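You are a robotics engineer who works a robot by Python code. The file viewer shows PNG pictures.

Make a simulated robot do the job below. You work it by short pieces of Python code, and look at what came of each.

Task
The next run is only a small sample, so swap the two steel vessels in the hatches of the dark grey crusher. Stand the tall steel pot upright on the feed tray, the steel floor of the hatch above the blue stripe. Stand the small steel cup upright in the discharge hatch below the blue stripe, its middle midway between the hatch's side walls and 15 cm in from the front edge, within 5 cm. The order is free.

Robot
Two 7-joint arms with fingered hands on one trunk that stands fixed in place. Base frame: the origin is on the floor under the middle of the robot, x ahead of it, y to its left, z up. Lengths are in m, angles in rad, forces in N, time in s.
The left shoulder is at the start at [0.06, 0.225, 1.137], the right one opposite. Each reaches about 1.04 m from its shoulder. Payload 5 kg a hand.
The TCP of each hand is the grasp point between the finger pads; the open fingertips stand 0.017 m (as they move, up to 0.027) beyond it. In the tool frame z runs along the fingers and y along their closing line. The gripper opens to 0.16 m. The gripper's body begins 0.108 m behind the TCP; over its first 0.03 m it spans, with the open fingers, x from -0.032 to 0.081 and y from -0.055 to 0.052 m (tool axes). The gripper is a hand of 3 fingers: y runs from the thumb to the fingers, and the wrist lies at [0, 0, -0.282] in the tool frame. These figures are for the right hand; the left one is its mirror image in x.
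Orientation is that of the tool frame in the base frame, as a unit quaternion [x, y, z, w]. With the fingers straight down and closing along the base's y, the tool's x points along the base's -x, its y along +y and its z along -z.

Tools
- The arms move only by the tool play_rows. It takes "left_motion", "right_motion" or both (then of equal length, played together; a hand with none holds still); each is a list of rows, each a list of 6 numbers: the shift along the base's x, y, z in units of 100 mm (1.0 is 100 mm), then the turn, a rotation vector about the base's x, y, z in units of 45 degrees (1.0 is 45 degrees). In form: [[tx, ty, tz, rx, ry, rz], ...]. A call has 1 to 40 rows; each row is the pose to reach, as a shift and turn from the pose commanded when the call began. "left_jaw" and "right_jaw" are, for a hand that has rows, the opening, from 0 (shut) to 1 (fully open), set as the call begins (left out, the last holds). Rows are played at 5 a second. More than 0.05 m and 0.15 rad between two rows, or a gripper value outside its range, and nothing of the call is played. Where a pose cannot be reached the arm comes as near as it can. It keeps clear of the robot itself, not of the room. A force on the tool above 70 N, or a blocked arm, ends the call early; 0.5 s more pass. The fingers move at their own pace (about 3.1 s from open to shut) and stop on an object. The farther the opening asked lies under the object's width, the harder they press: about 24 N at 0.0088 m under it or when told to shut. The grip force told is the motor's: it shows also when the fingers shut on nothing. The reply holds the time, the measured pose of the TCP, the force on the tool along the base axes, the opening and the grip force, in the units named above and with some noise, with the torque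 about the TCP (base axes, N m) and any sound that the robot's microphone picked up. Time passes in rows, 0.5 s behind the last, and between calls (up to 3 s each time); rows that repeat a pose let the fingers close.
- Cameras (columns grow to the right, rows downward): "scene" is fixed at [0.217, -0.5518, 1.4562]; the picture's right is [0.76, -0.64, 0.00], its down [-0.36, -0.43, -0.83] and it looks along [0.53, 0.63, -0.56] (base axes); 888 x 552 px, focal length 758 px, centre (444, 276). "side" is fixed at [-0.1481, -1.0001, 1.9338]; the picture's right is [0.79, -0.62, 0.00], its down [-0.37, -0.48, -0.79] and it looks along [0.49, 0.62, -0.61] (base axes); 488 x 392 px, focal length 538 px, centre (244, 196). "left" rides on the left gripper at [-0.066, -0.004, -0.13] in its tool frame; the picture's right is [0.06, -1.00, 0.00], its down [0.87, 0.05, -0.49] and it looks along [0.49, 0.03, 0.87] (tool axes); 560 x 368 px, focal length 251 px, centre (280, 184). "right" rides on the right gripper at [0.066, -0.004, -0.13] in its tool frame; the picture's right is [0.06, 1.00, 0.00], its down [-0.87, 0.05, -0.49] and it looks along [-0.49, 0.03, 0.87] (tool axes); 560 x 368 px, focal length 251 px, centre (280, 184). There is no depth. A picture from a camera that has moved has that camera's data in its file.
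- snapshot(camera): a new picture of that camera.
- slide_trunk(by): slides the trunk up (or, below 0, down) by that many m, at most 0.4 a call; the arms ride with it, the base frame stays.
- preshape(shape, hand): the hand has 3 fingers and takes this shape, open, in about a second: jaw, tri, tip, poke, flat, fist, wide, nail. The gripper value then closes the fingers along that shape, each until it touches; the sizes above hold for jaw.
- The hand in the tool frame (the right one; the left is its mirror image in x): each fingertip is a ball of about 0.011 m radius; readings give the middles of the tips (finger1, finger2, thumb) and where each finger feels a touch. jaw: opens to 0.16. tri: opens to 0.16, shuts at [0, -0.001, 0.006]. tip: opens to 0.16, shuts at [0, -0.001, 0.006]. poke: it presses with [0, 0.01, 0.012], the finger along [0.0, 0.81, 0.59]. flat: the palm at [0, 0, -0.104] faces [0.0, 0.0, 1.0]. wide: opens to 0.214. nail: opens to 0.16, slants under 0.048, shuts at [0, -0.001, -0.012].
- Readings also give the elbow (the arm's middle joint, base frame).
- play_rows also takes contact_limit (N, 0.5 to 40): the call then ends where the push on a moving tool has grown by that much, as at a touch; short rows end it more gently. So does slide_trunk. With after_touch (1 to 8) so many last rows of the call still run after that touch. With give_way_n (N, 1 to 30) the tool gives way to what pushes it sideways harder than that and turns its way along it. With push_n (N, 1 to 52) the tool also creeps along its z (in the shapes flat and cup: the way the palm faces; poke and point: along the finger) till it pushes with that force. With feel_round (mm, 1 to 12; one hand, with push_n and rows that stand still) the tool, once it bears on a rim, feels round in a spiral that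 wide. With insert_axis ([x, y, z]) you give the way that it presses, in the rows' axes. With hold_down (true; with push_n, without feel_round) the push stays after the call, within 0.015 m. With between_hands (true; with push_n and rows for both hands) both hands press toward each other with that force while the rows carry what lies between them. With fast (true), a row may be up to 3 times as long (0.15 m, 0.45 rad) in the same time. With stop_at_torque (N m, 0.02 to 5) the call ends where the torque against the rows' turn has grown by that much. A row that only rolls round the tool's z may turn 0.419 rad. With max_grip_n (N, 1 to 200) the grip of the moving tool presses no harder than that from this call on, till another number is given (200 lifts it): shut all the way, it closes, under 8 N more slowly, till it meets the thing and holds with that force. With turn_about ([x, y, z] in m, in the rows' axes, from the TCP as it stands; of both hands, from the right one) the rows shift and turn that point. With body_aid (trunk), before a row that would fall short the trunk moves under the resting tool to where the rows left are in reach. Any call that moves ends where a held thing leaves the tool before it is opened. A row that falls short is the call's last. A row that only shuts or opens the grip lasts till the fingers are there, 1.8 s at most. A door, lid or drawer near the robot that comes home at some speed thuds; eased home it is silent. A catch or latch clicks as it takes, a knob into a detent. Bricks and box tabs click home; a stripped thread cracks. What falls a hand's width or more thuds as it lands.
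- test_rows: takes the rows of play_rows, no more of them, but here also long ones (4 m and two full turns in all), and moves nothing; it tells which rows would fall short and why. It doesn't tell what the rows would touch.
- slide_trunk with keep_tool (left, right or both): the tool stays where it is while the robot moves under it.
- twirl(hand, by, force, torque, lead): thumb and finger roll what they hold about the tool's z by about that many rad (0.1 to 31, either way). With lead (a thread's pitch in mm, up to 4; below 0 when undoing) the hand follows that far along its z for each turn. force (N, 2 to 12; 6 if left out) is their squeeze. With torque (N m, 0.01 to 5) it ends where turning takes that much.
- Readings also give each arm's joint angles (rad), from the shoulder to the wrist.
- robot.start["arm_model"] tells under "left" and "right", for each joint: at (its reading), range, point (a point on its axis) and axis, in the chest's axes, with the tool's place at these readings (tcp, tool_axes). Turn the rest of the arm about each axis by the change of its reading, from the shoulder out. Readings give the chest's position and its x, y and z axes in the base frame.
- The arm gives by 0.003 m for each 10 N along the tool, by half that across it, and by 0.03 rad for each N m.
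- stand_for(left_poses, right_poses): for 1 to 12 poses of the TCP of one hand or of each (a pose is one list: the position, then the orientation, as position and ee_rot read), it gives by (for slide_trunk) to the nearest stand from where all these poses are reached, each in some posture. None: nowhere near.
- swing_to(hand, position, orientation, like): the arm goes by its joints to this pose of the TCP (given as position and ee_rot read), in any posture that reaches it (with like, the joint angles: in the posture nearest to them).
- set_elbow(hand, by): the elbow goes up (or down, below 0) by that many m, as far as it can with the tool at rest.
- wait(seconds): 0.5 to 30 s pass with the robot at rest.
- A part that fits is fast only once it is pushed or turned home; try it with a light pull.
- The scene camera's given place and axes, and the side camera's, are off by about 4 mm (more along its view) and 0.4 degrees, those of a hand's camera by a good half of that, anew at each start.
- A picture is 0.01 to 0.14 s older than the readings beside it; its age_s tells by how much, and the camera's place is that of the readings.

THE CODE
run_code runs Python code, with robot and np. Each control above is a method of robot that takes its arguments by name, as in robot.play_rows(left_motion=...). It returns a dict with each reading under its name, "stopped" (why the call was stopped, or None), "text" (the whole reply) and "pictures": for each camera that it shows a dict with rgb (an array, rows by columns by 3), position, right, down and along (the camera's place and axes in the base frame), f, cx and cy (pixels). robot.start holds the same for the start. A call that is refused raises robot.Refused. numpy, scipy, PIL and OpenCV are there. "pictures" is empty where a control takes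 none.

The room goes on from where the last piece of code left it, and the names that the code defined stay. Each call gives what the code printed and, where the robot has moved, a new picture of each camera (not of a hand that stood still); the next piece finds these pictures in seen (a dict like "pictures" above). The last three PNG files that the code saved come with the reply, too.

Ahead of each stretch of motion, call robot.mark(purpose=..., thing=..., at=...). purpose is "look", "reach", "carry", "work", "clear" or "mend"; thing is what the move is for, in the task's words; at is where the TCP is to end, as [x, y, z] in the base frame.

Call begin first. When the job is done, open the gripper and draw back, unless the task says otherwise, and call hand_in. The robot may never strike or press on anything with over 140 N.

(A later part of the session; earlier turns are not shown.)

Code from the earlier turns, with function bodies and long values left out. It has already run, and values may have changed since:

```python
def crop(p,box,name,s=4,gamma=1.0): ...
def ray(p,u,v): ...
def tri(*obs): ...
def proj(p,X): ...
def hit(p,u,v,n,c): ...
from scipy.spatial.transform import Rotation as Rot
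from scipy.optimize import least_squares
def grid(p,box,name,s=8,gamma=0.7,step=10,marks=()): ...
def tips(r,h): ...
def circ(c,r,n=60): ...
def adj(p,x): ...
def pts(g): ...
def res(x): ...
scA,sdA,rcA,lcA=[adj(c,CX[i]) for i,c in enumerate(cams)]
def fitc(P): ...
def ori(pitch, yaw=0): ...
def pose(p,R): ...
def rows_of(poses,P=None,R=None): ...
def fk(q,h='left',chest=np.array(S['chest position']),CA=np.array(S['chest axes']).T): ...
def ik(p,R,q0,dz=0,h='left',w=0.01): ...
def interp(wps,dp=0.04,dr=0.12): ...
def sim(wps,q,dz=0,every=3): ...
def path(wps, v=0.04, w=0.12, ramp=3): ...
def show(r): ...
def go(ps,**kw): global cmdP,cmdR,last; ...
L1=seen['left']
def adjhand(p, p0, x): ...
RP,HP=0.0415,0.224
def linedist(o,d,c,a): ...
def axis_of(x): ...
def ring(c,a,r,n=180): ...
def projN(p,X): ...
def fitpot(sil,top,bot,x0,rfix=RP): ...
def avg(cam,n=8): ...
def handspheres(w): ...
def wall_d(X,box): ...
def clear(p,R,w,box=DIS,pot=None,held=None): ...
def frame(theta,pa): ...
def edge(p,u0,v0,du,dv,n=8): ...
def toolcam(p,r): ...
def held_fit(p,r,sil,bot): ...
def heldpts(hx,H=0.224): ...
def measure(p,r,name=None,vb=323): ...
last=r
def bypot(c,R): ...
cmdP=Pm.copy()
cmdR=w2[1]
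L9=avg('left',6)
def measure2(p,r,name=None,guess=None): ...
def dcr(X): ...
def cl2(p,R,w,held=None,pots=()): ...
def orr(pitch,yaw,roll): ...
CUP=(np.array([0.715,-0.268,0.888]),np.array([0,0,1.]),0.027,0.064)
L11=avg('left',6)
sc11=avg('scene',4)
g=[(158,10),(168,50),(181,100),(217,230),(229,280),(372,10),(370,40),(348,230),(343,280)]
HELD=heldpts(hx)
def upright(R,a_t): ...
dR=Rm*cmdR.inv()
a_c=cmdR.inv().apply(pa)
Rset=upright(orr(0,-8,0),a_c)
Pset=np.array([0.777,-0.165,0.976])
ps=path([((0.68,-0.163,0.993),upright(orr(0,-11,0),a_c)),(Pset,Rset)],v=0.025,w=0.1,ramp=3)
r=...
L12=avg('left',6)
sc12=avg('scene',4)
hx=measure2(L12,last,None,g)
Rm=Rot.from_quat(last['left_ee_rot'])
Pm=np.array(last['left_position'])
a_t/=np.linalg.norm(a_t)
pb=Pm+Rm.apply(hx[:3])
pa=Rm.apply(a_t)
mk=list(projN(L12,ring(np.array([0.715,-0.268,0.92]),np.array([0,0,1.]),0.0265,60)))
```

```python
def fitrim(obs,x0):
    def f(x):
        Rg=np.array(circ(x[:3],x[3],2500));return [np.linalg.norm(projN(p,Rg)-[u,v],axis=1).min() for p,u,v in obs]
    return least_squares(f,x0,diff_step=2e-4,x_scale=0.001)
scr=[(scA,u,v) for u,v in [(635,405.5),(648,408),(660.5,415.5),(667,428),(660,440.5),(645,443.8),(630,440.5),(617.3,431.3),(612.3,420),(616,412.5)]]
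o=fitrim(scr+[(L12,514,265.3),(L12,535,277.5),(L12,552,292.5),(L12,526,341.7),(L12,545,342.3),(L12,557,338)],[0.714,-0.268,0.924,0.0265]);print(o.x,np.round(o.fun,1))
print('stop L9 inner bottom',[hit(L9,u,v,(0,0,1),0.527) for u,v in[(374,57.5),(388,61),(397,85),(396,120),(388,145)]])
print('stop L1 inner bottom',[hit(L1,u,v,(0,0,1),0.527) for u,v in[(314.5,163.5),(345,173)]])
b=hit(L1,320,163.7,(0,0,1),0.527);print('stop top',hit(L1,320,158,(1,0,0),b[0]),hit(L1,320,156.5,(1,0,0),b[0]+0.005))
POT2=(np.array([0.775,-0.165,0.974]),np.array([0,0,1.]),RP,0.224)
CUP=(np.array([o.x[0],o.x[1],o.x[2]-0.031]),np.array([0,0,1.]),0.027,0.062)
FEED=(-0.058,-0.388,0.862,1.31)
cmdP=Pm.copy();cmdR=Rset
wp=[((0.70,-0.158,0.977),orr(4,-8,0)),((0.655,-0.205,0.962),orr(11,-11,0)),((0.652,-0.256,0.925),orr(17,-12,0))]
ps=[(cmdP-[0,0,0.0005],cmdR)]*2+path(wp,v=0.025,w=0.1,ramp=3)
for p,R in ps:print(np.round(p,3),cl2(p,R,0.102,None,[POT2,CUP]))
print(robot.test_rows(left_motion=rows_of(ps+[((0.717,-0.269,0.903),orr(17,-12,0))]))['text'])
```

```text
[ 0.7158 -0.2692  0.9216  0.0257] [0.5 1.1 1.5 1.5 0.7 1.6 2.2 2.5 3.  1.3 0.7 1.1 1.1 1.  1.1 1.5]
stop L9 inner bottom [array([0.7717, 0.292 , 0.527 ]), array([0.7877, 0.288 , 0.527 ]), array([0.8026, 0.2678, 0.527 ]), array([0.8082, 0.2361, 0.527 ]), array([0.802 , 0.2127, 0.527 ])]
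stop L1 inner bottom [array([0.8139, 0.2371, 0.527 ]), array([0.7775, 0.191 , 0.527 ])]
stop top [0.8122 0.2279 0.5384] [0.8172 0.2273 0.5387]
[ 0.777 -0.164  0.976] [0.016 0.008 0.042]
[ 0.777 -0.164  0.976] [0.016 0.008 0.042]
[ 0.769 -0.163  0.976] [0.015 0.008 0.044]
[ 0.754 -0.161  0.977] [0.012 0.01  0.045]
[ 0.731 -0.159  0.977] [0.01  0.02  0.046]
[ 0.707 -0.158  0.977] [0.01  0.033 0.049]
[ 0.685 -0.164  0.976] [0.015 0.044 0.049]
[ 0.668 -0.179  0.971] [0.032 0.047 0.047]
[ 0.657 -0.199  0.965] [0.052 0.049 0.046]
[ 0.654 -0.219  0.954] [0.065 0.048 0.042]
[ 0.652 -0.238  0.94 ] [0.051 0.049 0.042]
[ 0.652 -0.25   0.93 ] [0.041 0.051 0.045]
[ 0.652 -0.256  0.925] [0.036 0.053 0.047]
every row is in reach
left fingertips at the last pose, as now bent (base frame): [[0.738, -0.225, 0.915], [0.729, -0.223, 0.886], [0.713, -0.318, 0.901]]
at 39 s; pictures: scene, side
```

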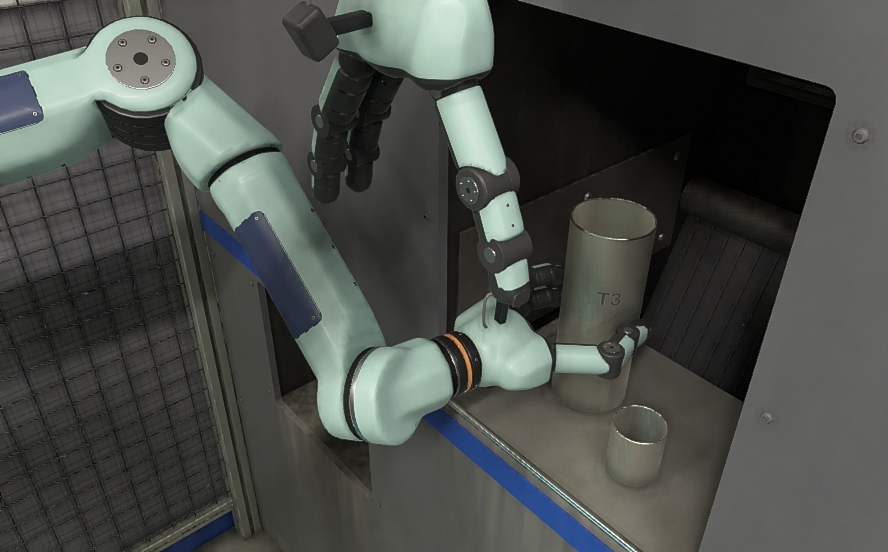

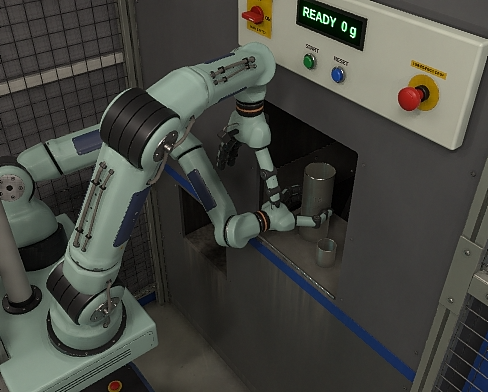

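```python
wp=[((0.71,-0.163,0.977),orr(4,-8,0)),((0.668,-0.182,0.972),orr(8,-10,0))]
ps=[(cmdP-[0,0,0.0005],cmdR)]*3+path(wp,v=0.025,w=0.1,ramp=3)
print(np.min([cl2(p,R,0.102,None,[POT2,CUP]) for p,R in ps],0))
robot.mark(purpose='clear',thing='tall steel pot',at=[0.668,-0.182,0.972])
r=go(ps,left_jaw=0.64)
```

```text
[0.015 0.008 0.042]
clock: 43.1
left_position: [0.6691, -0.181, 0.9727]
left_ee_rot: [0.062, 0.752, -0.056, 0.654]
left_ft_force: [-0.4, -0.3, 0.3]
left_ft_torque: [-0.03, 0.01, 0.01]
left_opening: 0.1008
left_finger_force: 0.1
left_shape: jaw
left_fingertips: [[-0.0142, 0.0608, 0.0053], [0.0147, 0.0613, 0.0075], [0.0008, -0.0629, 0.0049]]
left_joint angles: [-0.206, 1.368, 0.604, 1.887, 0.939, -1.965, 1.312]
left_elbow: [0.4461, 0.1472, 1.2193]
right_position: [0.4947, -0.1964, 1.1982]
right_ee_rot: [0.001, 1.0, -0.001, -0.002]
right_ft_force: [-0.2, -0.7, -0.4]
right_ft_torque: [0.02, -0.03, 0.01]
right_opening: 0.16
right_finger_force: 0.0
right_shape: jaw
right_fingertips: [[0.0152, 0.0902, 0.0063], [-0.0151, 0.0908, 0.0054], [-0.0001, -0.0931, 0.005]]
right_joint angles: [-0.14, 0.183, 0.206, 1.724, -0.867, 1.644, -1.621]
right_elbow: [0.1688, -0.3351, 1.5109]
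left joints allow a turn about the tool's z of: [5.061, -2.618]
trunk travel left (down, up): [-0.525, 0.065]
chest position: [0.0009, 0.0016, 1.1425]
chest axes: [[1.0, 0.0, -0.0011], [0.0, 1.0, -0.0016], [0.0011, 0.0016, 1.0]]
at 43 s; pictures: scene, left, side
```

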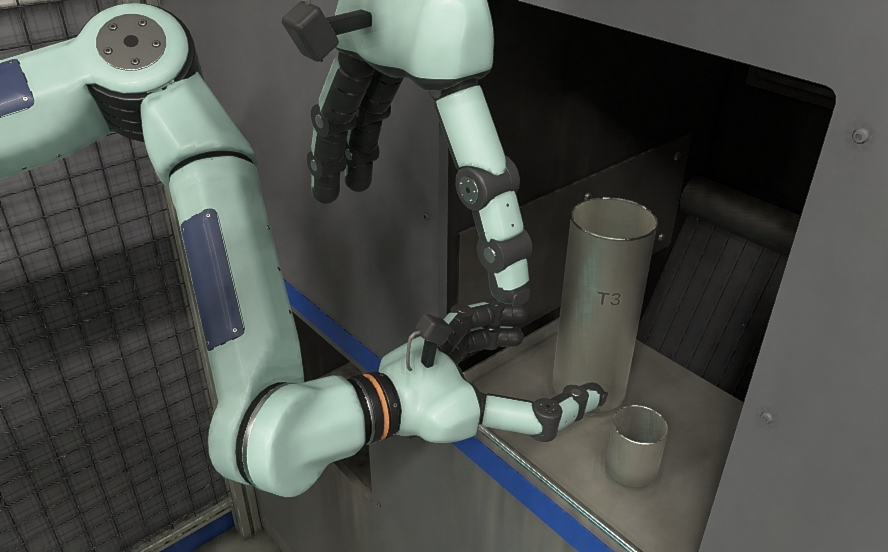

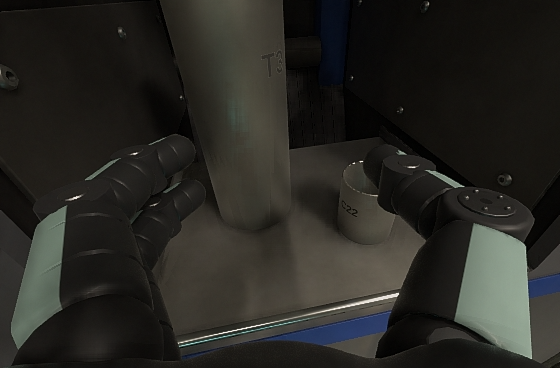

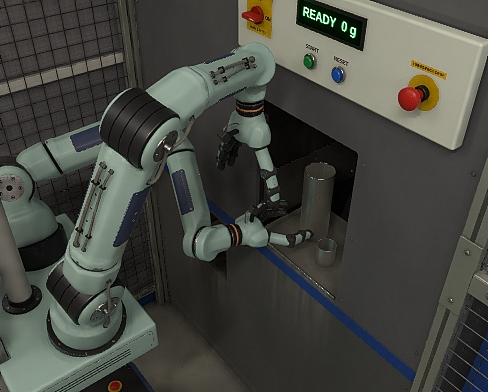

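```python
L13=avg('left',6)
ez=np.array([0,0,1.])
mk=list(projN(L13,ring(np.array([0.7158,-0.269,0.923]),ez,0.0265,50)))+list(projN(L13,ring(np.array([0.7158,-0.269,0.862]),ez,0.0265,50)))+list(projN(L13,ring(np.array([0.775,-0.165,0.862]),ez,RP,50)))
grid(L13,(200,130,420,270),'a.png',6,0.55,10,mk)
```

```text
at 43 s; pictures: a.png
```

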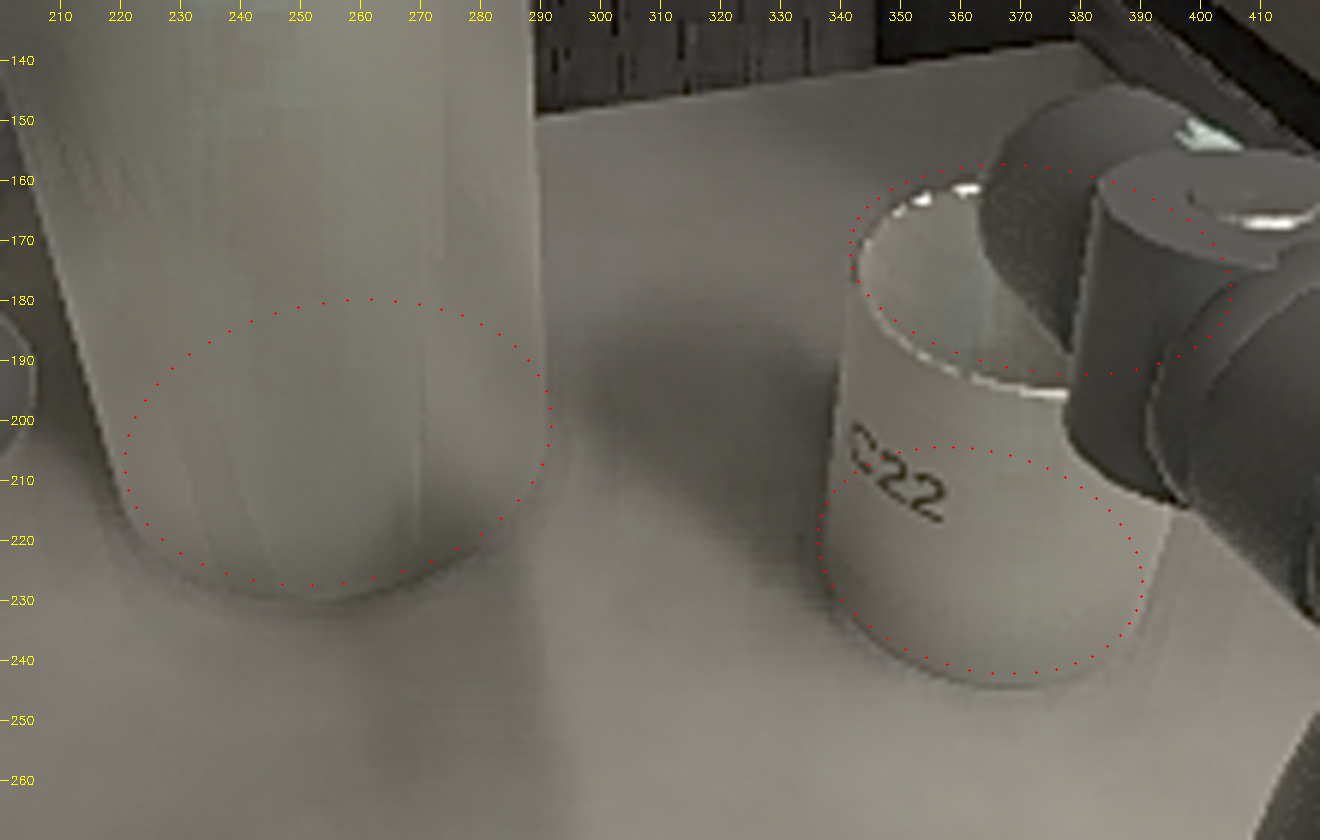

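```python
CUP=(np.array([0.715,-0.269,0.890]),ez,0.027,0.062);POT2=(np.array([0.774,-0.165,0.972]),ez,RP,0.224);FEED=(-0.058,-0.388,0.860,1.31)
Rc=orr(17,-9,0);Pc=np.array([0.717,-0.2693,0.900])
wp=[((0.655,-0.232,0.945),orr(14,-10,0)),((0.668,-0.262,0.916),Rc),(Pc,Rc)]
ps=path(wp,v=0.02,w=0.1,ramp=3)
for p,R in ps:print(np.round(p,3),cl2(p,R,0.082,None,[POT2,CUP]))
if np.min([cl2(p,R,0.082,None,[POT2,CUP]) for p,R in ps])>0.007:
    robot.mark(purpose='reach',thing='small steel cup',at=[float(x) for x in Pc])
    r=go(ps,left_jaw=0.515)
```

```text
[ 0.665 -0.187  0.97 ] [0.05  0.043 0.048]
[ 0.661 -0.199  0.965] [0.062 0.045 0.043]
[ 0.656 -0.215  0.956] [0.069 0.047 0.038]
[ 0.655 -0.232  0.945] [0.058 0.05  0.033]
[ 0.658 -0.247  0.933] [0.046 0.05  0.03 ]
[ 0.665 -0.259  0.92 ] [0.033 0.049 0.03 ]
[ 0.679 -0.266  0.909] [0.022 0.039 0.018]
[ 0.698 -0.268  0.903] [0.016 0.027 0.012]
[ 0.711 -0.269  0.901] [0.014 0.018 0.012]
[ 0.717 -0.269  0.9  ] [0.013 0.014 0.013]
clock: 45.6
left_position: [0.7179, -0.2682, 0.9]
left_ee_rot: [0.061, 0.802, -0.045, 0.593]
left_ft_force: [0.8, 0.9, -0.9]
left_ft_torque: [-0.02, -0.01, -0.03]
left_opening: 0.0818
left_finger_force: 0.1
left_shape: jaw
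left_fingertips: [[-0.0153, 0.0508, 0.0059], [0.0149, 0.0505, 0.0076], [0.0003, -0.0523, 0.0049]]
left_joint angles: [-0.335, 1.562, 0.616, 1.433, 0.918, -1.595, 1.025]
left_elbow: [0.4302, 0.0723, 1.1657]
right_position: [0.4948, -0.1966, 1.1982]
right_ee_rot: [0.001, 1.0, -0.001, -0.002]
right_ft_force: [-0.6, 0.3, 0.2]
right_ft_torque: [0.02, -0.02, -0.02]
right_opening: 0.16
right_finger_force: 0.0
right_shape: jaw
right_fingertips: [[0.0152, 0.0902, 0.0063], [-0.0151, 0.0908, 0.0054], [-0.0001, -0.0931, 0.005]]
right_joint angles: [-0.138, 0.185, 0.204, 1.733, -0.862, 1.634, -1.616]
right_elbow: [0.1691, -0.3369, 1.5135]
left joints allow a turn about the tool's z of: [4.712, -2.618]
trunk travel left (down, up): [-0.525, 0.065]
chest position: [0.0021, 0.0014, 1.1452]
chest axes: [[1.0, 0.0, -0.0012], [0.0, 1.0, -0.0015], [0.0012, 0.0015, 1.0]]
at 46 s; pictures: scene, left, side
```

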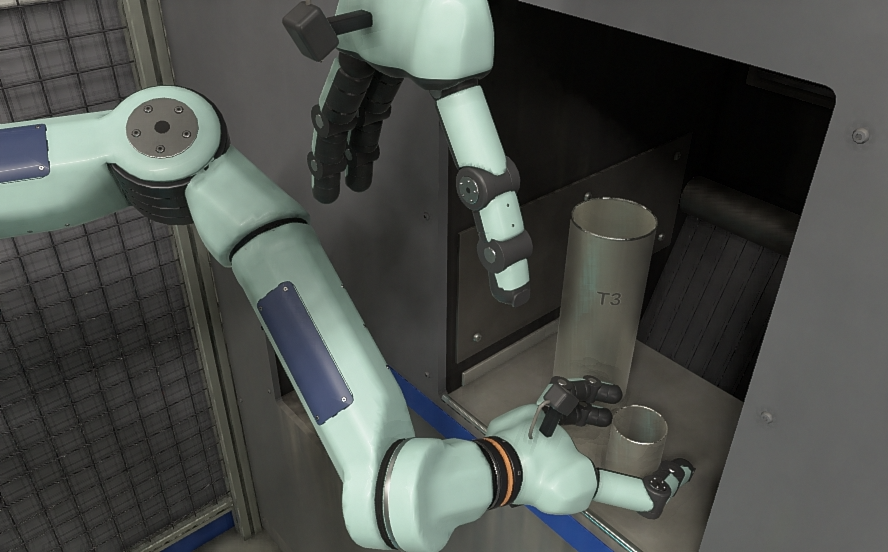

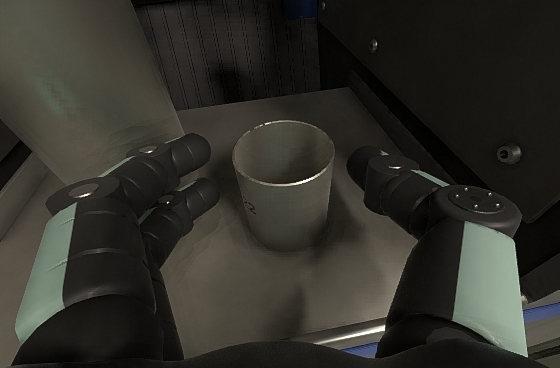

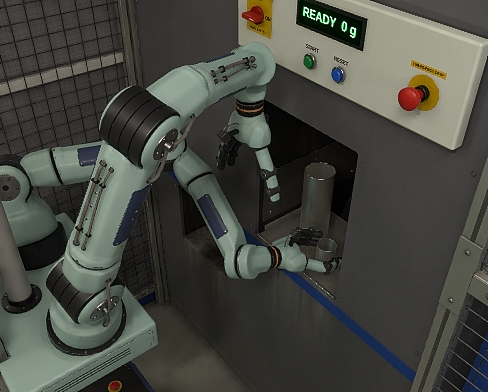

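```python
L14=avg('left',4)
rim=[(L14,u,v) for u,v in[(232.5,156),(248,131),(285,120),(320,129),(335,149),(322,174),(285,185.5),(248,178)]]
o=fitrim(rim+[(L13,349.5,165),(L13,361,161.3),(L13,344,179),(L13,360,192.5),(L13,375,195.5)],[0.715,-0.269,0.92,0.0265]);print(o.x,np.round(o.fun,1))
robot.mark(purpose='reach',thing='small steel cup',at=[float(x) for x in cmdP])
r=go([(cmdP,cmdR)]*4,left_jaw=0.0,max_grip_n=14)
```

```text
[ 0.7183 -0.2723  0.917   0.0271] [0.  0.2 0.5 0.4 0.1 0.4 0.2 0.  0.1 0.1 0.2 0.3 0.3]
clock: 47.9
left_position: [0.7181, -0.2682, 0.9001]
left_ee_rot: [0.061, 0.802, -0.045, 0.593]
left_ft_force: [0.1, 0.7, 0.2]
left_mean force: [0.26, 0.07, 0.06]
left_ft_torque: [0.04, 0.05, 0.02]
left_opening: 0.0453
left_finger_force: 13.5
left_shape: jaw
left_fingertips: [[-0.0153, 0.0296, 0.0063], [0.0154, 0.0315, 0.0063], [0.0003, -0.0368, 0.0042]]
left_touch: [[-0.014, 0.0215, 0.0038], [0.0158, 0.0237, 0.0039], [0.0008, -0.0277, 0.0022]]
left_joint angles: [-0.335, 1.562, 0.616, 1.433, 0.918, -1.593, 1.025]
left_elbow: [0.4302, 0.0723, 1.1657]
right_position: [0.4948, -0.1966, 1.1982]
right_ee_rot: [0.001, 1.0, -0.001, -0.002]
right_ft_force: [0.0, -0.2, 0.2]
right_mean force: [-0.07, 0.11, 0.08]
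right_ft_torque: [0.04, -0.02, 0.0]
right_opening: 0.16
right_finger_force: 0.0
right_shape: jaw
right_fingertips: [[0.0152, 0.0902, 0.0063], [-0.0151, 0.0908, 0.0054], [-0.0001, -0.0931, 0.005]]
right_joint angles: [-0.138, 0.185, 0.204, 1.733, -0.862, 1.634, -1.616]
right_elbow: [0.1691, -0.3369, 1.5135]
left joints allow a turn about the tool's z of: [4.712, -2.618]
trunk travel left (down, up): [-0.525, 0.065]
chest position: [0.0021, 0.0014, 1.1452]
chest axes: [[1.0, -0.0001, -0.0012], [0.0001, 1.0, -0.0015], [0.0012, 0.0015, 1.0]]
at 48 s; pictures: scene, left, side
```

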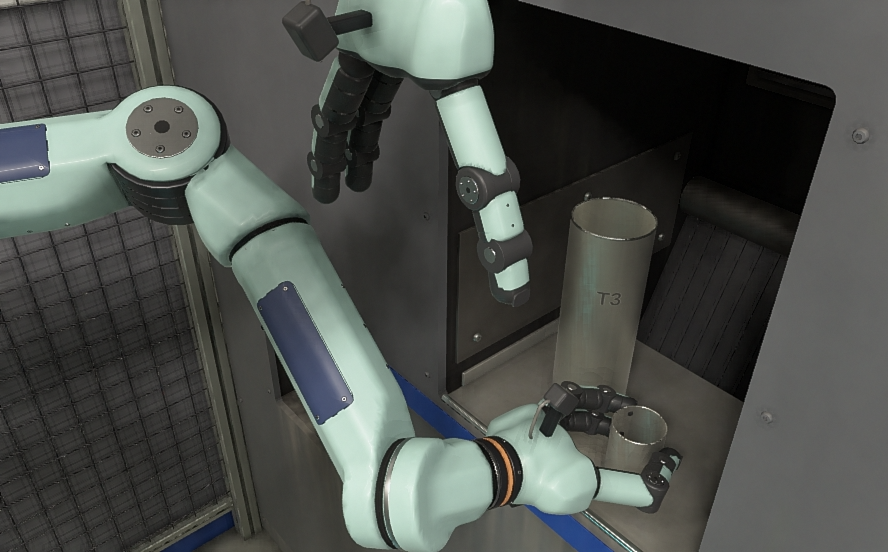

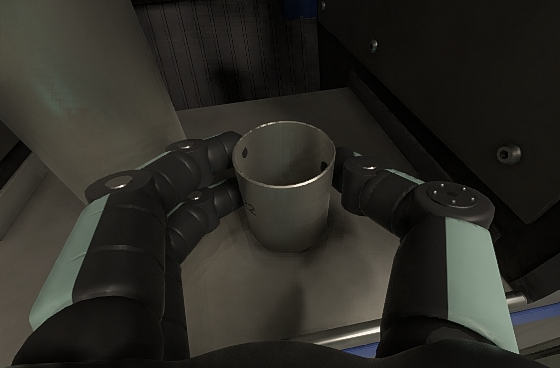

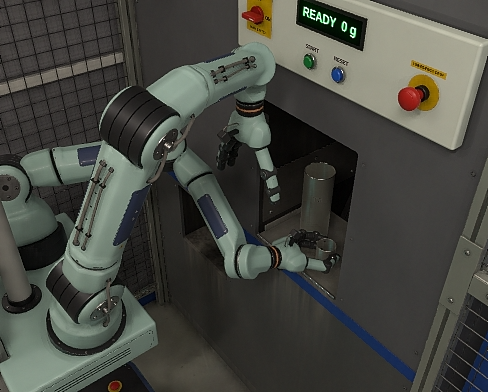

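```python
cb_t=cmdR.inv().apply(np.array([0.717,-0.2715,0.859])-np.array(last['left_position']));ca_t=cmdR.inv().apply(ez)
HC=np.array(ring(cb_t,ca_t,0.027,24)+ring(cb_t+0.061*ca_t,ca_t,0.0275,24))
Rp=orr(17,8,0);Pp=np.array([0.776,0.2415,0.527+0.016])-Rp.apply(cb_t);print(Pp)
wp=[((0.69,-0.266,0.922),orr(17,-10,0)),((0.585,-0.225,0.925),orr(17,-17,0)),((0.555,-0.05,0.81),orr(17,-20,0)),((0.56,0.15,0.66),orr(17,-5,0)),((0.625,0.228,0.605),orr(17,5,0)),(Pp,Rp)]
ps=path(wp,v=0.033,w=0.1,ramp=4);print(len(ps))
q=np.array(last['left_joint angles']);cs=[]
for p,R in ps:
    q,e,P=ik(p,R,q);c=cl2(p,R,0.046,HC,[POT2]);cs.append(c);print(np.round(p,3),c,np.round(q,2),np.round(P[3],2))
print(robot.test_rows(left_motion=rows_of(ps))['text'])
```

```text
[0.7761 0.245  0.5841]
30
[ 0.711 -0.269  0.906] [0.019 0.005 0.034 0.056] [-0.33  1.53  0.63  1.48  0.93 -1.61  1.03] [0.43 0.08 1.18]
[ 0.7   -0.268  0.918] [0.031 0.017 0.039 0.061] [-0.33  1.5   0.64  1.53  0.96 -1.65  1.04] [0.43 0.08 1.19]
[ 0.677 -0.263  0.923] [0.036 0.022 0.053 0.073] [-0.32  1.48  0.65  1.62  0.98 -1.71  1.09] [0.44 0.09 1.19]
[ 0.645 -0.255  0.924] [0.037 0.023 0.074 0.092] [-0.3   1.46  0.65  1.75  0.99 -1.79  1.16] [0.44 0.1  1.2 ]
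[ 0.614 -0.244  0.925] [0.039 0.024 0.098 0.113] [-0.28  1.43  0.65  1.87  1.   -1.87  1.22] [0.44 0.11 1.21]
[ 0.586 -0.227  0.925] [0.05  0.033 0.119 0.131] [-0.25  1.41  0.65  1.99  1.01 -1.94  1.28] [0.44 0.12 1.21]
[ 0.574 -0.198  0.916] [0.051 0.037 0.127 0.136] [-0.2   1.4   0.62  2.09  0.98 -1.98  1.34] [0.45 0.14 1.21]
[ 0.567 -0.17   0.9  ] [0.048 0.041 0.135 0.139] [-0.15  1.4   0.58  2.16  0.93 -2.02  1.39] [0.45 0.16 1.2 ]
[ 0.563 -0.144  0.881] [0.048 0.046 0.145 0.145] [-0.1   1.41  0.53  2.21  0.87 -2.05  1.43] [0.46 0.18 1.19]
[ 0.559 -0.118  0.861] [0.044 0.049 0.156 0.152] [-0.06  1.43  0.47  2.24  0.81 -2.08  1.46] [0.46 0.19 1.17]
[ 0.557 -0.092  0.841] [0.045 0.051 0.169 0.161] [-0.01  1.44  0.41  2.26  0.74 -2.09  1.5 ] [0.46 0.21 1.16]
[ 0.555 -0.065  0.821] [0.046 0.053 0.185 0.173] [ 0.03  1.45  0.34  2.27  0.66 -2.1   1.53] [0.46 0.23 1.15]
[ 0.555 -0.039  0.802] [0.046 0.053 0.2   0.188] [ 0.07  1.46  0.28  2.28  0.59 -2.11  1.56] [0.46 0.24 1.14]
[ 0.555 -0.012  0.783] [0.047 0.053 0.216 0.206] [ 0.12  1.48  0.22  2.27  0.54 -2.12  1.59] [0.46 0.26 1.12]
[0.555 0.014 0.763] [0.047 0.052 0.235 0.227] [ 0.16  1.5   0.17  2.25  0.5  -2.14  1.62] [0.46 0.27 1.11]
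[0.556 0.041 0.743] [0.048 0.052 0.256 0.249] [ 0.21  1.53  0.13  2.22  0.47 -2.16  1.65] [0.45 0.29 1.09]
[0.556 0.067 0.723] [0.048 0.051 0.278 0.274] [ 0.26  1.56  0.1   2.19  0.45 -2.18  1.68] [0.45 0.31 1.07]
[0.557 0.093 0.703] [0.053 0.05  0.302 0.299] [ 0.31  1.59  0.07  2.15  0.44 -2.19  1.7 ] [0.44 0.32 1.06]
[0.558 0.119 0.683] [0.063 0.05  0.328 0.326] [ 0.35  1.61  0.05  2.1   0.43 -2.2   1.73] [0.44 0.33 1.04]
[0.56  0.145 0.663] [0.061 0.058 0.354 0.353] [ 0.4   1.64  0.03  2.06  0.42 -2.2   1.76] [0.43 0.34 1.02]
[0.566 0.172 0.645] [0.062 0.068 0.378 0.378] [ 0.43  1.65  0.01  2.    0.41 -2.18  1.78] [0.42 0.35 1.01]
[0.582 0.196 0.629] [0.065 0.065 0.396 0.398] [ 0.44  1.66  0.    1.93  0.42 -2.13  1.8 ] [0.42 0.36 1.01]
[0.603 0.216 0.615] [0.066 0.046 0.41  0.413] [ 0.43  1.67 -0.01  1.84  0.43 -2.06  1.81] [0.42 0.35 1.01]
[0.631 0.23  0.603] [0.048 0.034 0.415 0.421] [ 0.41  1.68 -0.02  1.75  0.43 -1.96  1.81] [0.42 0.34 1.01]
[0.662 0.236 0.596] [0.04  0.026 0.407 0.422] [ 0.37  1.68 -0.03  1.66  0.43 -1.86  1.79] [0.43 0.33 1.01]
[0.694 0.241 0.59 ] [0.035 0.021 0.398 0.423] [ 0.34  1.69 -0.04  1.56  0.42 -1.74  1.78] [0.43 0.32 1.01]
[0.727 0.243 0.586] [0.031 0.017 0.388 0.424] [ 0.3   1.71 -0.05  1.45  0.41 -1.63  1.75] [0.43 0.3  1.01]
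[0.751 0.245 0.585] [0.03  0.016 0.382 0.424] [ 0.28  1.72 -0.06  1.37  0.4  -1.54  1.73] [0.44 0.29 1.01]
[0.768 0.245 0.584] [0.029 0.015 0.378 0.424] [ 0.26  1.73 -0.07  1.32  0.39 -1.48  1.72] [0.44 0.29 1.01]
[0.776 0.245 0.584] [0.029 0.015 0.376 0.424] [ 0.25  1.73 -0.08  1.29  0.39 -1.45  1.71] [0.44 0.28 1.01]
every row is in reach
left fingertips at the last pose, as now bent (base frame): [[0.783, 0.275, 0.596], [0.774, 0.275, 0.567], [0.787, 0.209, 0.582]]
at 48 s; pictures: scene, side
```

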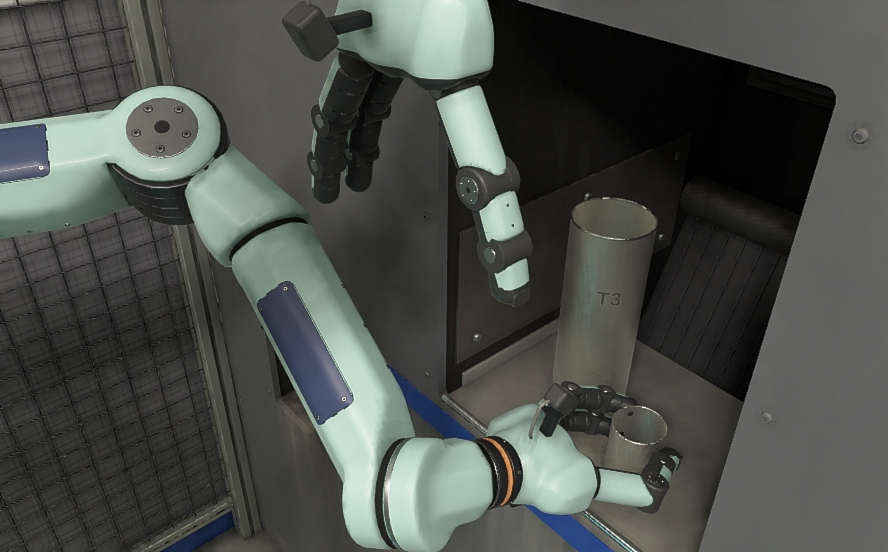

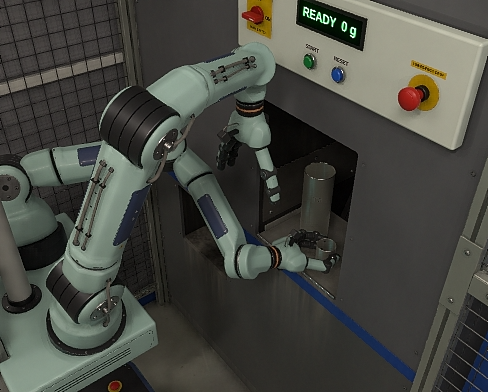

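```python
wp[0]=((0.70,-0.268,0.922),orr(17,-10,0))
ps=path(wp,v=0.033,w=0.1,ramp=4)
robot.mark(purpose='carry',thing='small steel cup',at=[float(Pp[0]),float(Pp[1]),float(Pp[2]-0.016)])
r=go(ps)
L15=avg('left',6)
Rm=Rot.from_quat(last['left_ee_rot']);Pm=np.array(last['left_position'])
cb=Pm+Rm.apply(cb_t);print(cb)
mk=list(projN(L15,ring(cb,ez,0.027,40)))+list(projN(L15,ring(cb+0.059*ez,ez,0.027,40)))+list(projN(L15,ring(np.array([0.758,0.241,0.527]),ez,0.053,60)))
grid(L15,(100,40,500,340),'a.png',3,0.45,20,mk)
```

```text
clock: 54.6
left_position: [0.7777, 0.2448, 0.5837]
left_ee_rot: [-0.056, 0.801, 0.042, 0.594]
left_ft_force: [-0.1, -1.0, -2.0]
left_ft_torque: [0.01, 0.02, -0.03]
left_opening: 0.0446
left_finger_force: 14.1
left_shape: jaw
left_fingertips: [[-0.0143, 0.0272, 0.006], [0.0154, 0.0315, 0.0063], [0.0003, -0.0368, 0.0042]]
left_touch: [[-0.0141, 0.0206, 0.0036], [0.0166, 0.0226, 0.0038], [0.0013, -0.0276, 0.0016]]
left_joint angles: [0.244, 1.742, -0.08, 1.278, 0.405, -1.449, 1.712]
left_elbow: [0.4371, 0.2816, 1.0036]
right_position: [0.4949, -0.1965, 1.1982]
right_ee_rot: [0.001, 1.0, -0.001, -0.002]
right_ft_force: [-0.6, -0.2, 0.3]
right_ft_torque: [-0.02, 0.01, 0.0]
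right_opening: 0.16
right_finger_force: 0.1
right_shape: jaw
right_fingertips: [[0.0152, 0.0902, 0.0063], [-0.0151, 0.0908, 0.0054], [-0.0001, -0.0931, 0.005]]
right_joint angles: [-0.141, 0.183, 0.204, 1.723, -0.867, 1.649, -1.625]
right_elbow: [0.1693, -0.3385, 1.5092]
left joints allow a turn about the tool's z of: [5.411, -2.269]
trunk travel left (down, up): [-0.525, 0.065]
chest position: [0.0016, 0.0025, 1.1389]
chest axes: [[1.0, 0.0, -0.0014], [0.0, 1.0, -0.0018], [0.0014, 0.0018, 1.0]]
[0.7777 0.2414 0.5426]
at 55 s; pictures: scene, left, side, a.png
```

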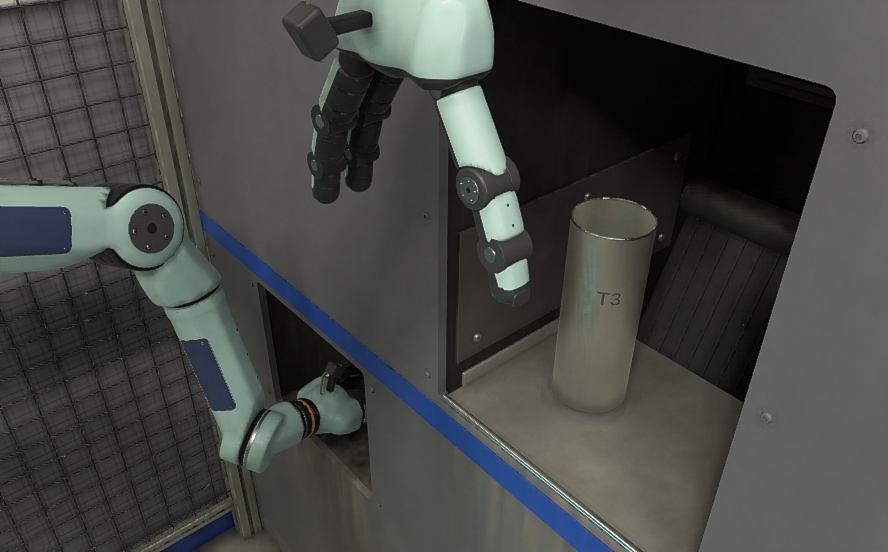

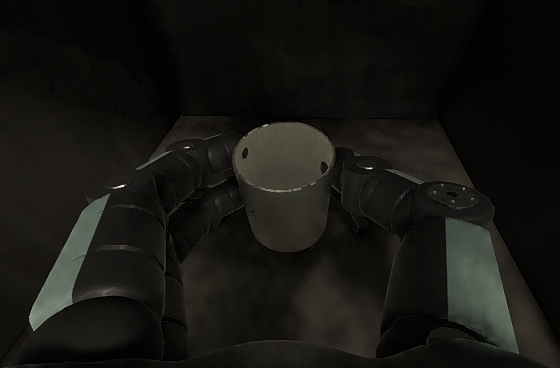

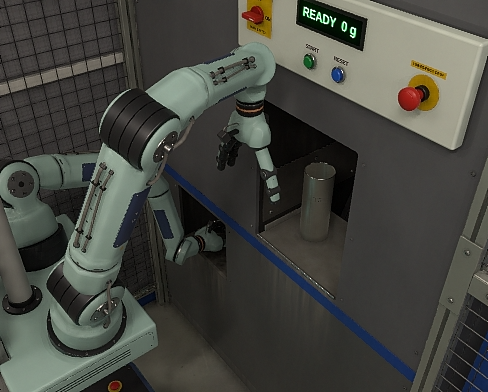

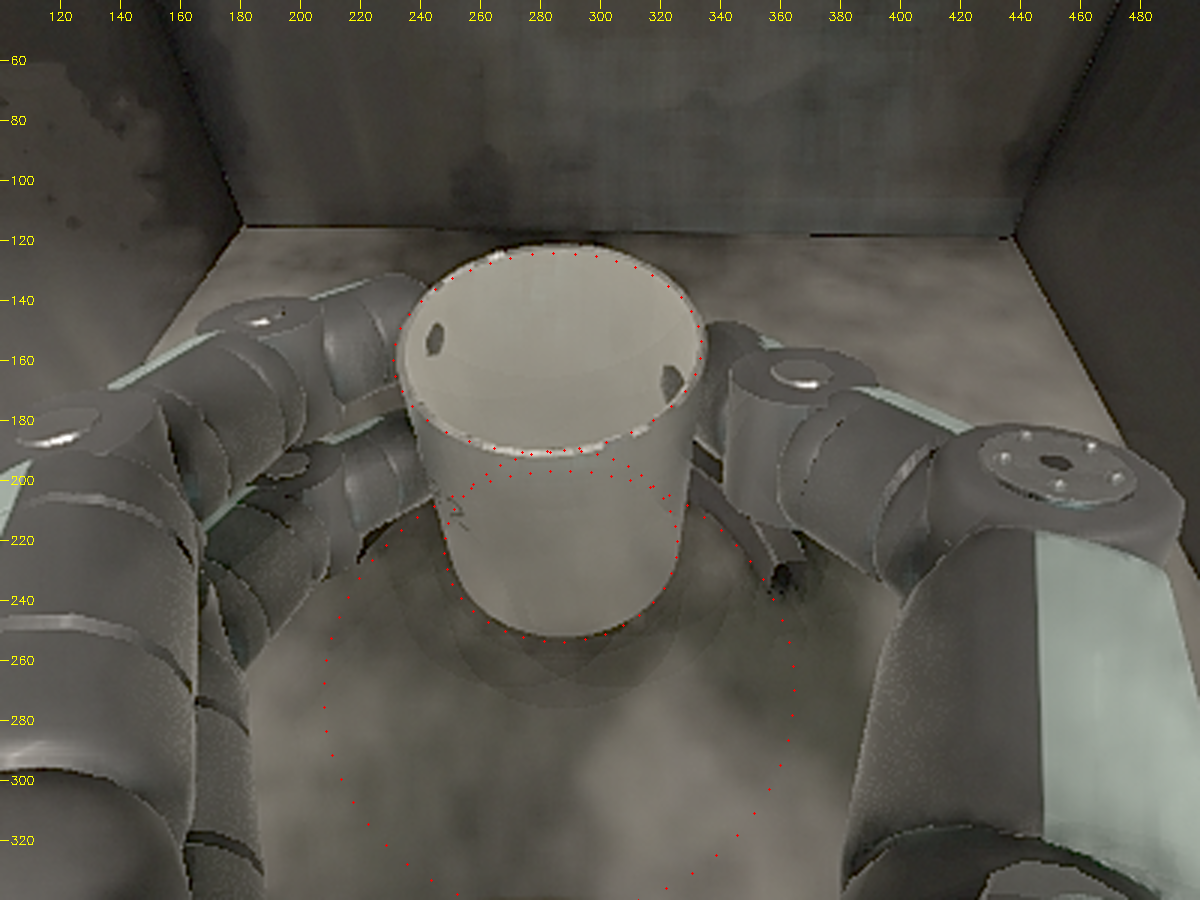

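```python
print([hit(L15,u,v,(0,0,1),0.527) for u,v in[(181,115),(438,119)]])
Pl=cmdP+[-0.0005,0,-0.024]
robot.mark(purpose='carry',thing='small steel cup',at=[0.777,0.245,0.568])
ps=[(cmdP+[-0.0005,0,-d],cmdR) for d in(0.004,0.008,0.011,0.013,0.015,0.017,0.019,0.021,0.023)]
r=go(ps,contact_limit=3)
```

```text
[array([0.9357, 0.3921, 0.527 ]), array([0.9349, 0.0922, 0.527 ])]
clock: 56.7
left_position: [0.7765, 0.2441, 0.5664]
left_ee_rot: [-0.057, 0.802, 0.044, 0.593]
left_ft_force: [0.3, 0.4, 0.0]
left_ft_torque: [0.05, 0.02, 0.01]
left_opening: 0.0442
left_finger_force: 13.9
left_shape: jaw
left_fingertips: [[-0.0143, 0.0272, 0.006], [0.0155, 0.0299, 0.0061], [0.0003, -0.0368, 0.0042]]
left_touch: [[-0.0138, 0.0202, 0.0043], [0.0161, 0.0234, 0.0041], [0.001, -0.0278, 0.0016]]
left_joint angles: [0.255, 1.787, -0.086, 1.215, 0.389, -1.428, 1.709]
left_elbow: [0.4329, 0.2755, 0.9858]
right_position: [0.4947, -0.1965, 1.1981]
right_ee_rot: [0.001, 1.0, -0.001, -0.002]
right_ft_force: [0.3, 0.4, -0.5]
right_ft_torque: [-0.04, 0.01, 0.01]
right_opening: 0.16
right_finger_force: 0.0
right_shape: jaw
right_fingertips: [[0.0152, 0.0902, 0.0063], [-0.0151, 0.0908, 0.0054], [-0.0001, -0.0931, 0.005]]
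right_joint angles: [-0.141, 0.183, 0.204, 1.723, -0.867, 1.649, -1.625]
right_elbow: [0.1693, -0.3385, 1.5092]
left joints allow a turn about the tool's z of: [5.236, -2.269]
trunk travel left (down, up): [-0.523, 0.067]
chest position: [0.0014, 0.0024, 1.1388]
chest axes: [[1.0, 0.0, -0.0012], [0.0, 1.0, -0.0017], [0.0012, 0.0017, 1.0]]
stopped in row 8 (left hand): the force on the tool changed by as much as was asked; the commanded pose now lies on the row's line, as far along as the tool got
at 57 s; pictures: scene, left, side
```

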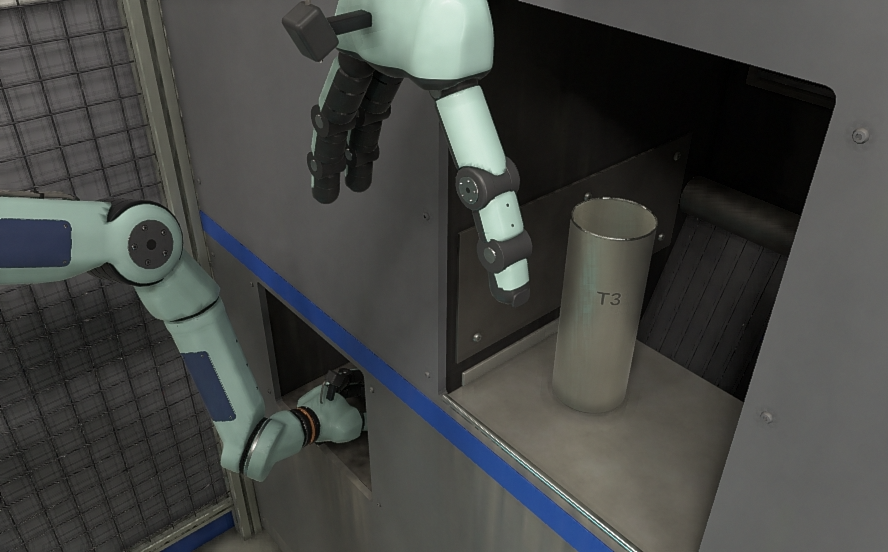

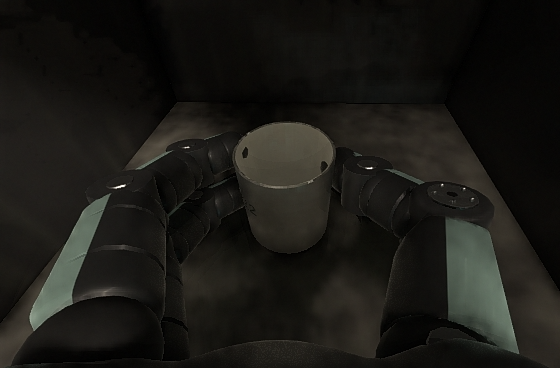

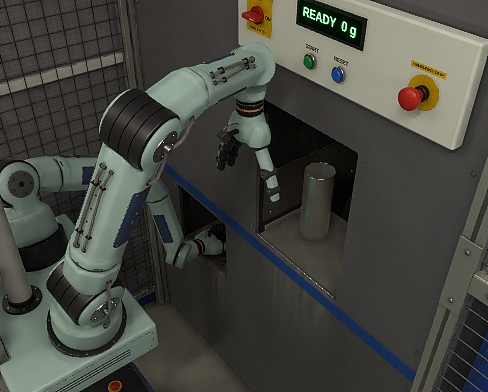

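```python
cmdR=Rp;P0_=cmdP.copy()
CUP2=(np.array([0.7765,0.2408,0.556]),ez,0.027,0.06)
pre=[(P0_,Rp),(P0_+[0,-0.0005,0.002],Rp),(P0_+[-0.003,-0.001,0.007],Rp)]
cmdP=pre[-1][0];ps=pre+path([((0.72,0.239,0.592),orr(17,6,0)),((0.54,0.24,0.65),orr(20,0,0))],v=0.033,w=0.1,ramp=3);cmdP=P0_
for i,(p,R) in enumerate(ps):print(np.round(p,3),cl2(p,R,min(0.16,0.05+0.0104*(i+1)),None,[CUP2]),cl2(p,R,0.16))
robot.mark(purpose='clear',thing='small steel cup',at=[0.54,0.24,0.65])
r=go(ps,left_jaw=1.0)
```

```text
[0.776 0.244 0.566] [ 0.011 -0.001] [0.011]
[0.776 0.244 0.568] [0.013 0.005] [0.013]
[0.774 0.243 0.573] [0.018 0.011] [0.018]
[0.764 0.242 0.577] [0.022 0.016] [0.022]
[0.745 0.24  0.584] [0.028 0.026] [0.028]
[0.716 0.239 0.593] [0.038 0.046] [0.029]
[0.686 0.239 0.603] [0.041 0.071] [0.029]
[0.657 0.239 0.613] [0.041 0.099] [0.029]
[0.628 0.239 0.622] [0.041 0.129] [0.033]
[0.599 0.239 0.632] [0.046 0.159] [0.043]
[0.569 0.24  0.641] [0.063 0.189] [0.063]
[0.55  0.24  0.647] [0.078 0.209] [0.078]
[0.54 0.24 0.65] [0.086 0.218] [0.086]
clock: 62.0
left_position: [0.5421, 0.2393, 0.6518]
left_ee_rot: [-0.002, 0.819, 0.001, 0.574]
left_ft_force: [0.5, 0.1, -0.2]
left_ft_torque: [0.01, 0.0, -0.04]
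left_opening: 0.1596
left_finger_force: 0.0
left_shape: jaw
left_fingertips: [[-0.0144, 0.0912, 0.0072], [0.0151, 0.0902, 0.0066], [-0.0001, -0.0922, 0.0048]]
left_joint angles: [0.524, 1.571, -0.052, 2.091, 0.365, -2.178, 1.81]
left_elbow: [0.4089, 0.4, 1.0295]
right_position: [0.4949, -0.1966, 1.1982]
right_ee_rot: [0.001, 1.0, -0.001, -0.002]
right_ft_force: [0.2, 0.5, -1.1]
right_ft_torque: [0.01, 0.04, -0.02]
right_opening: 0.16
right_finger_force: 0.1
right_shape: jaw
right_fingertips: [[0.0152, 0.0902, 0.0063], [-0.0151, 0.0908, 0.0054], [-0.0001, -0.0931, 0.005]]
right_joint angles: [-0.141, 0.183, 0.204, 1.721, -0.869, 1.651, -1.627]
right_elbow: [0.1682, -0.3382, 1.5047]
left joints allow a turn about the tool's z of: [5.934, -2.967]
trunk travel left (down, up): [-0.523, 0.067]
chest position: [0.0016, 0.0024, 1.1384]
chest axes: [[1.0, 0.0, -0.0014], [0.0, 1.0, -0.0017], [0.0014, 0.0017, 1.0]]
at 62 s; pictures: scene, left, side
```

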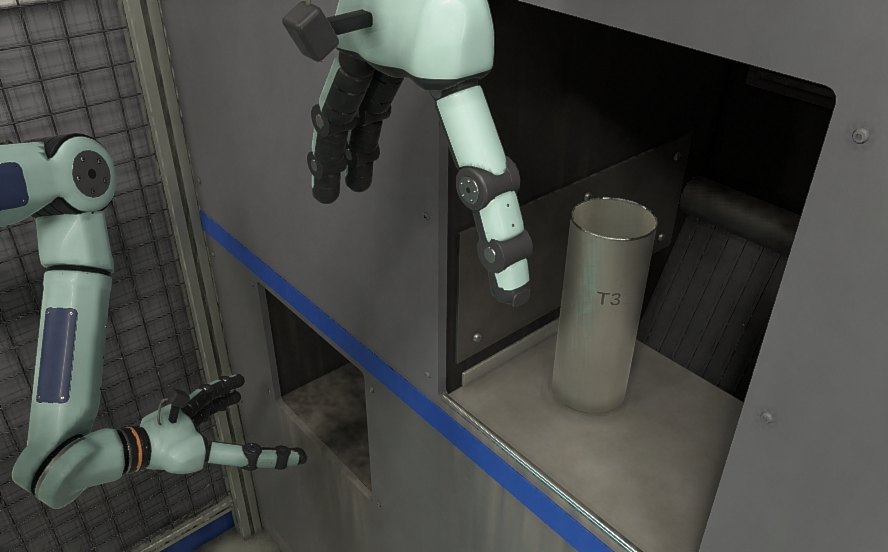

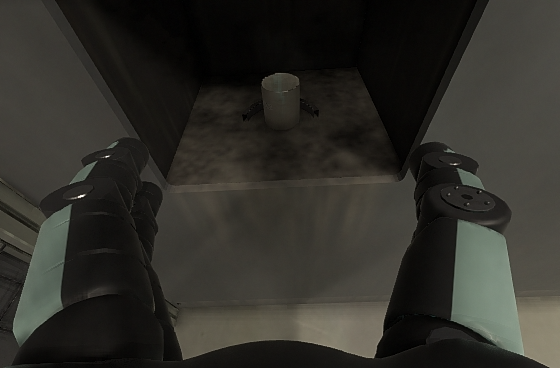

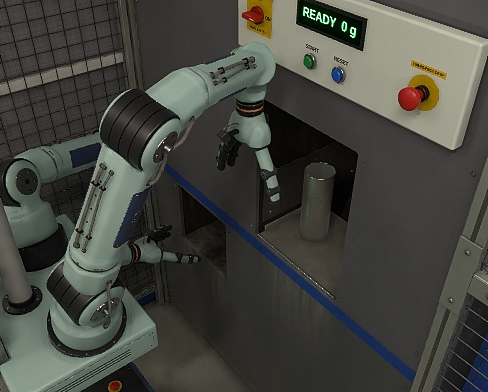

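```python
L16=avg('left',6)
grid(L16,(140,50,430,210),'a.png',5,0.5,10,list(projN(L16,ring(np.array([0.7765,0.2408,0.526]),ez,0.027,30))))
c=fitc([hit(L16,u,v,(0,0,1),0.526) for u,v in[(265.5,121),(271,127.5),(283,130),(294,127),(300,119)]])
A=hit(L16,166,193,(0,0,1),0.526);B=hit(L16,402,181,(0,0,1),0.526)
print(c,A,B,'in from edge',c[0]-(A[0]+B[0])/2,'off middle',c[1]-(A[1]+B[1])/2)
R17=robot.snapshot(camera='right')['pictures']['right'];crop(R17,(140,100,420,330),'b.png',3,0.7)
```

```text
[0.7737 0.2388 0.0269] [0.6356 0.3846 0.526 ] [0.636  0.1008 0.526 ] in from edge 0.13781587610002832 off middle -0.0038950094480124098
at 62 s; pictures: a.png, b.png
```

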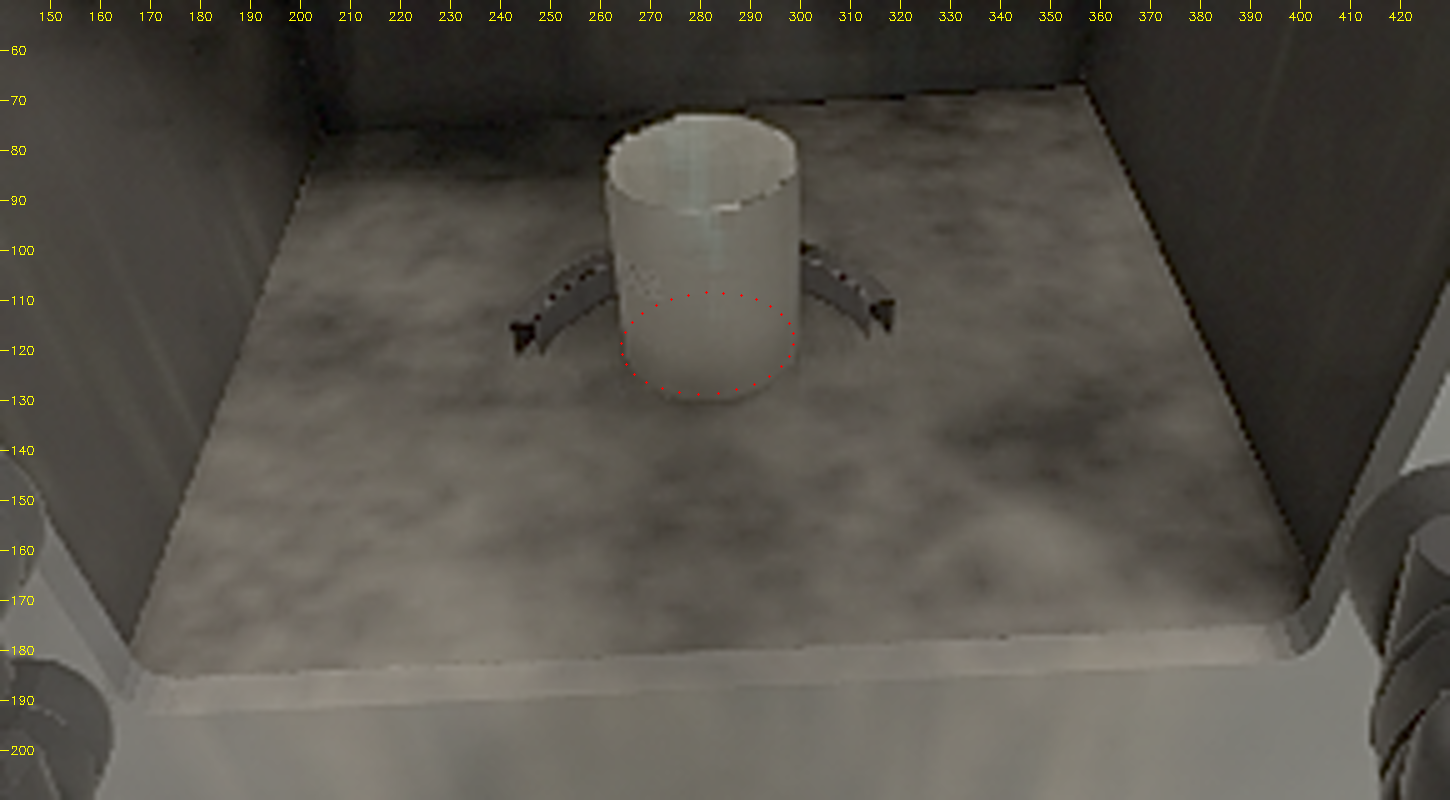

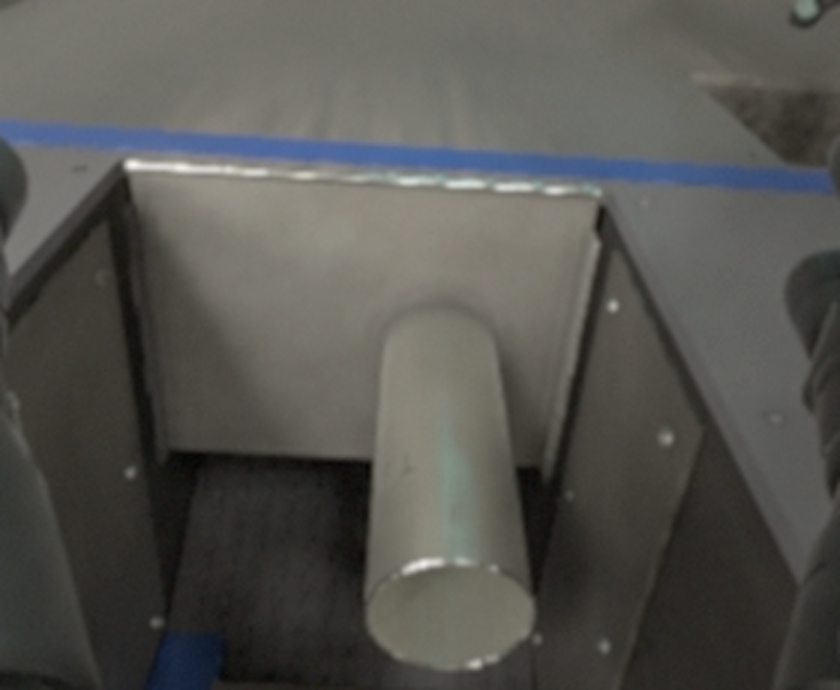

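Request:
hand_in()

```text
Handed in.
```

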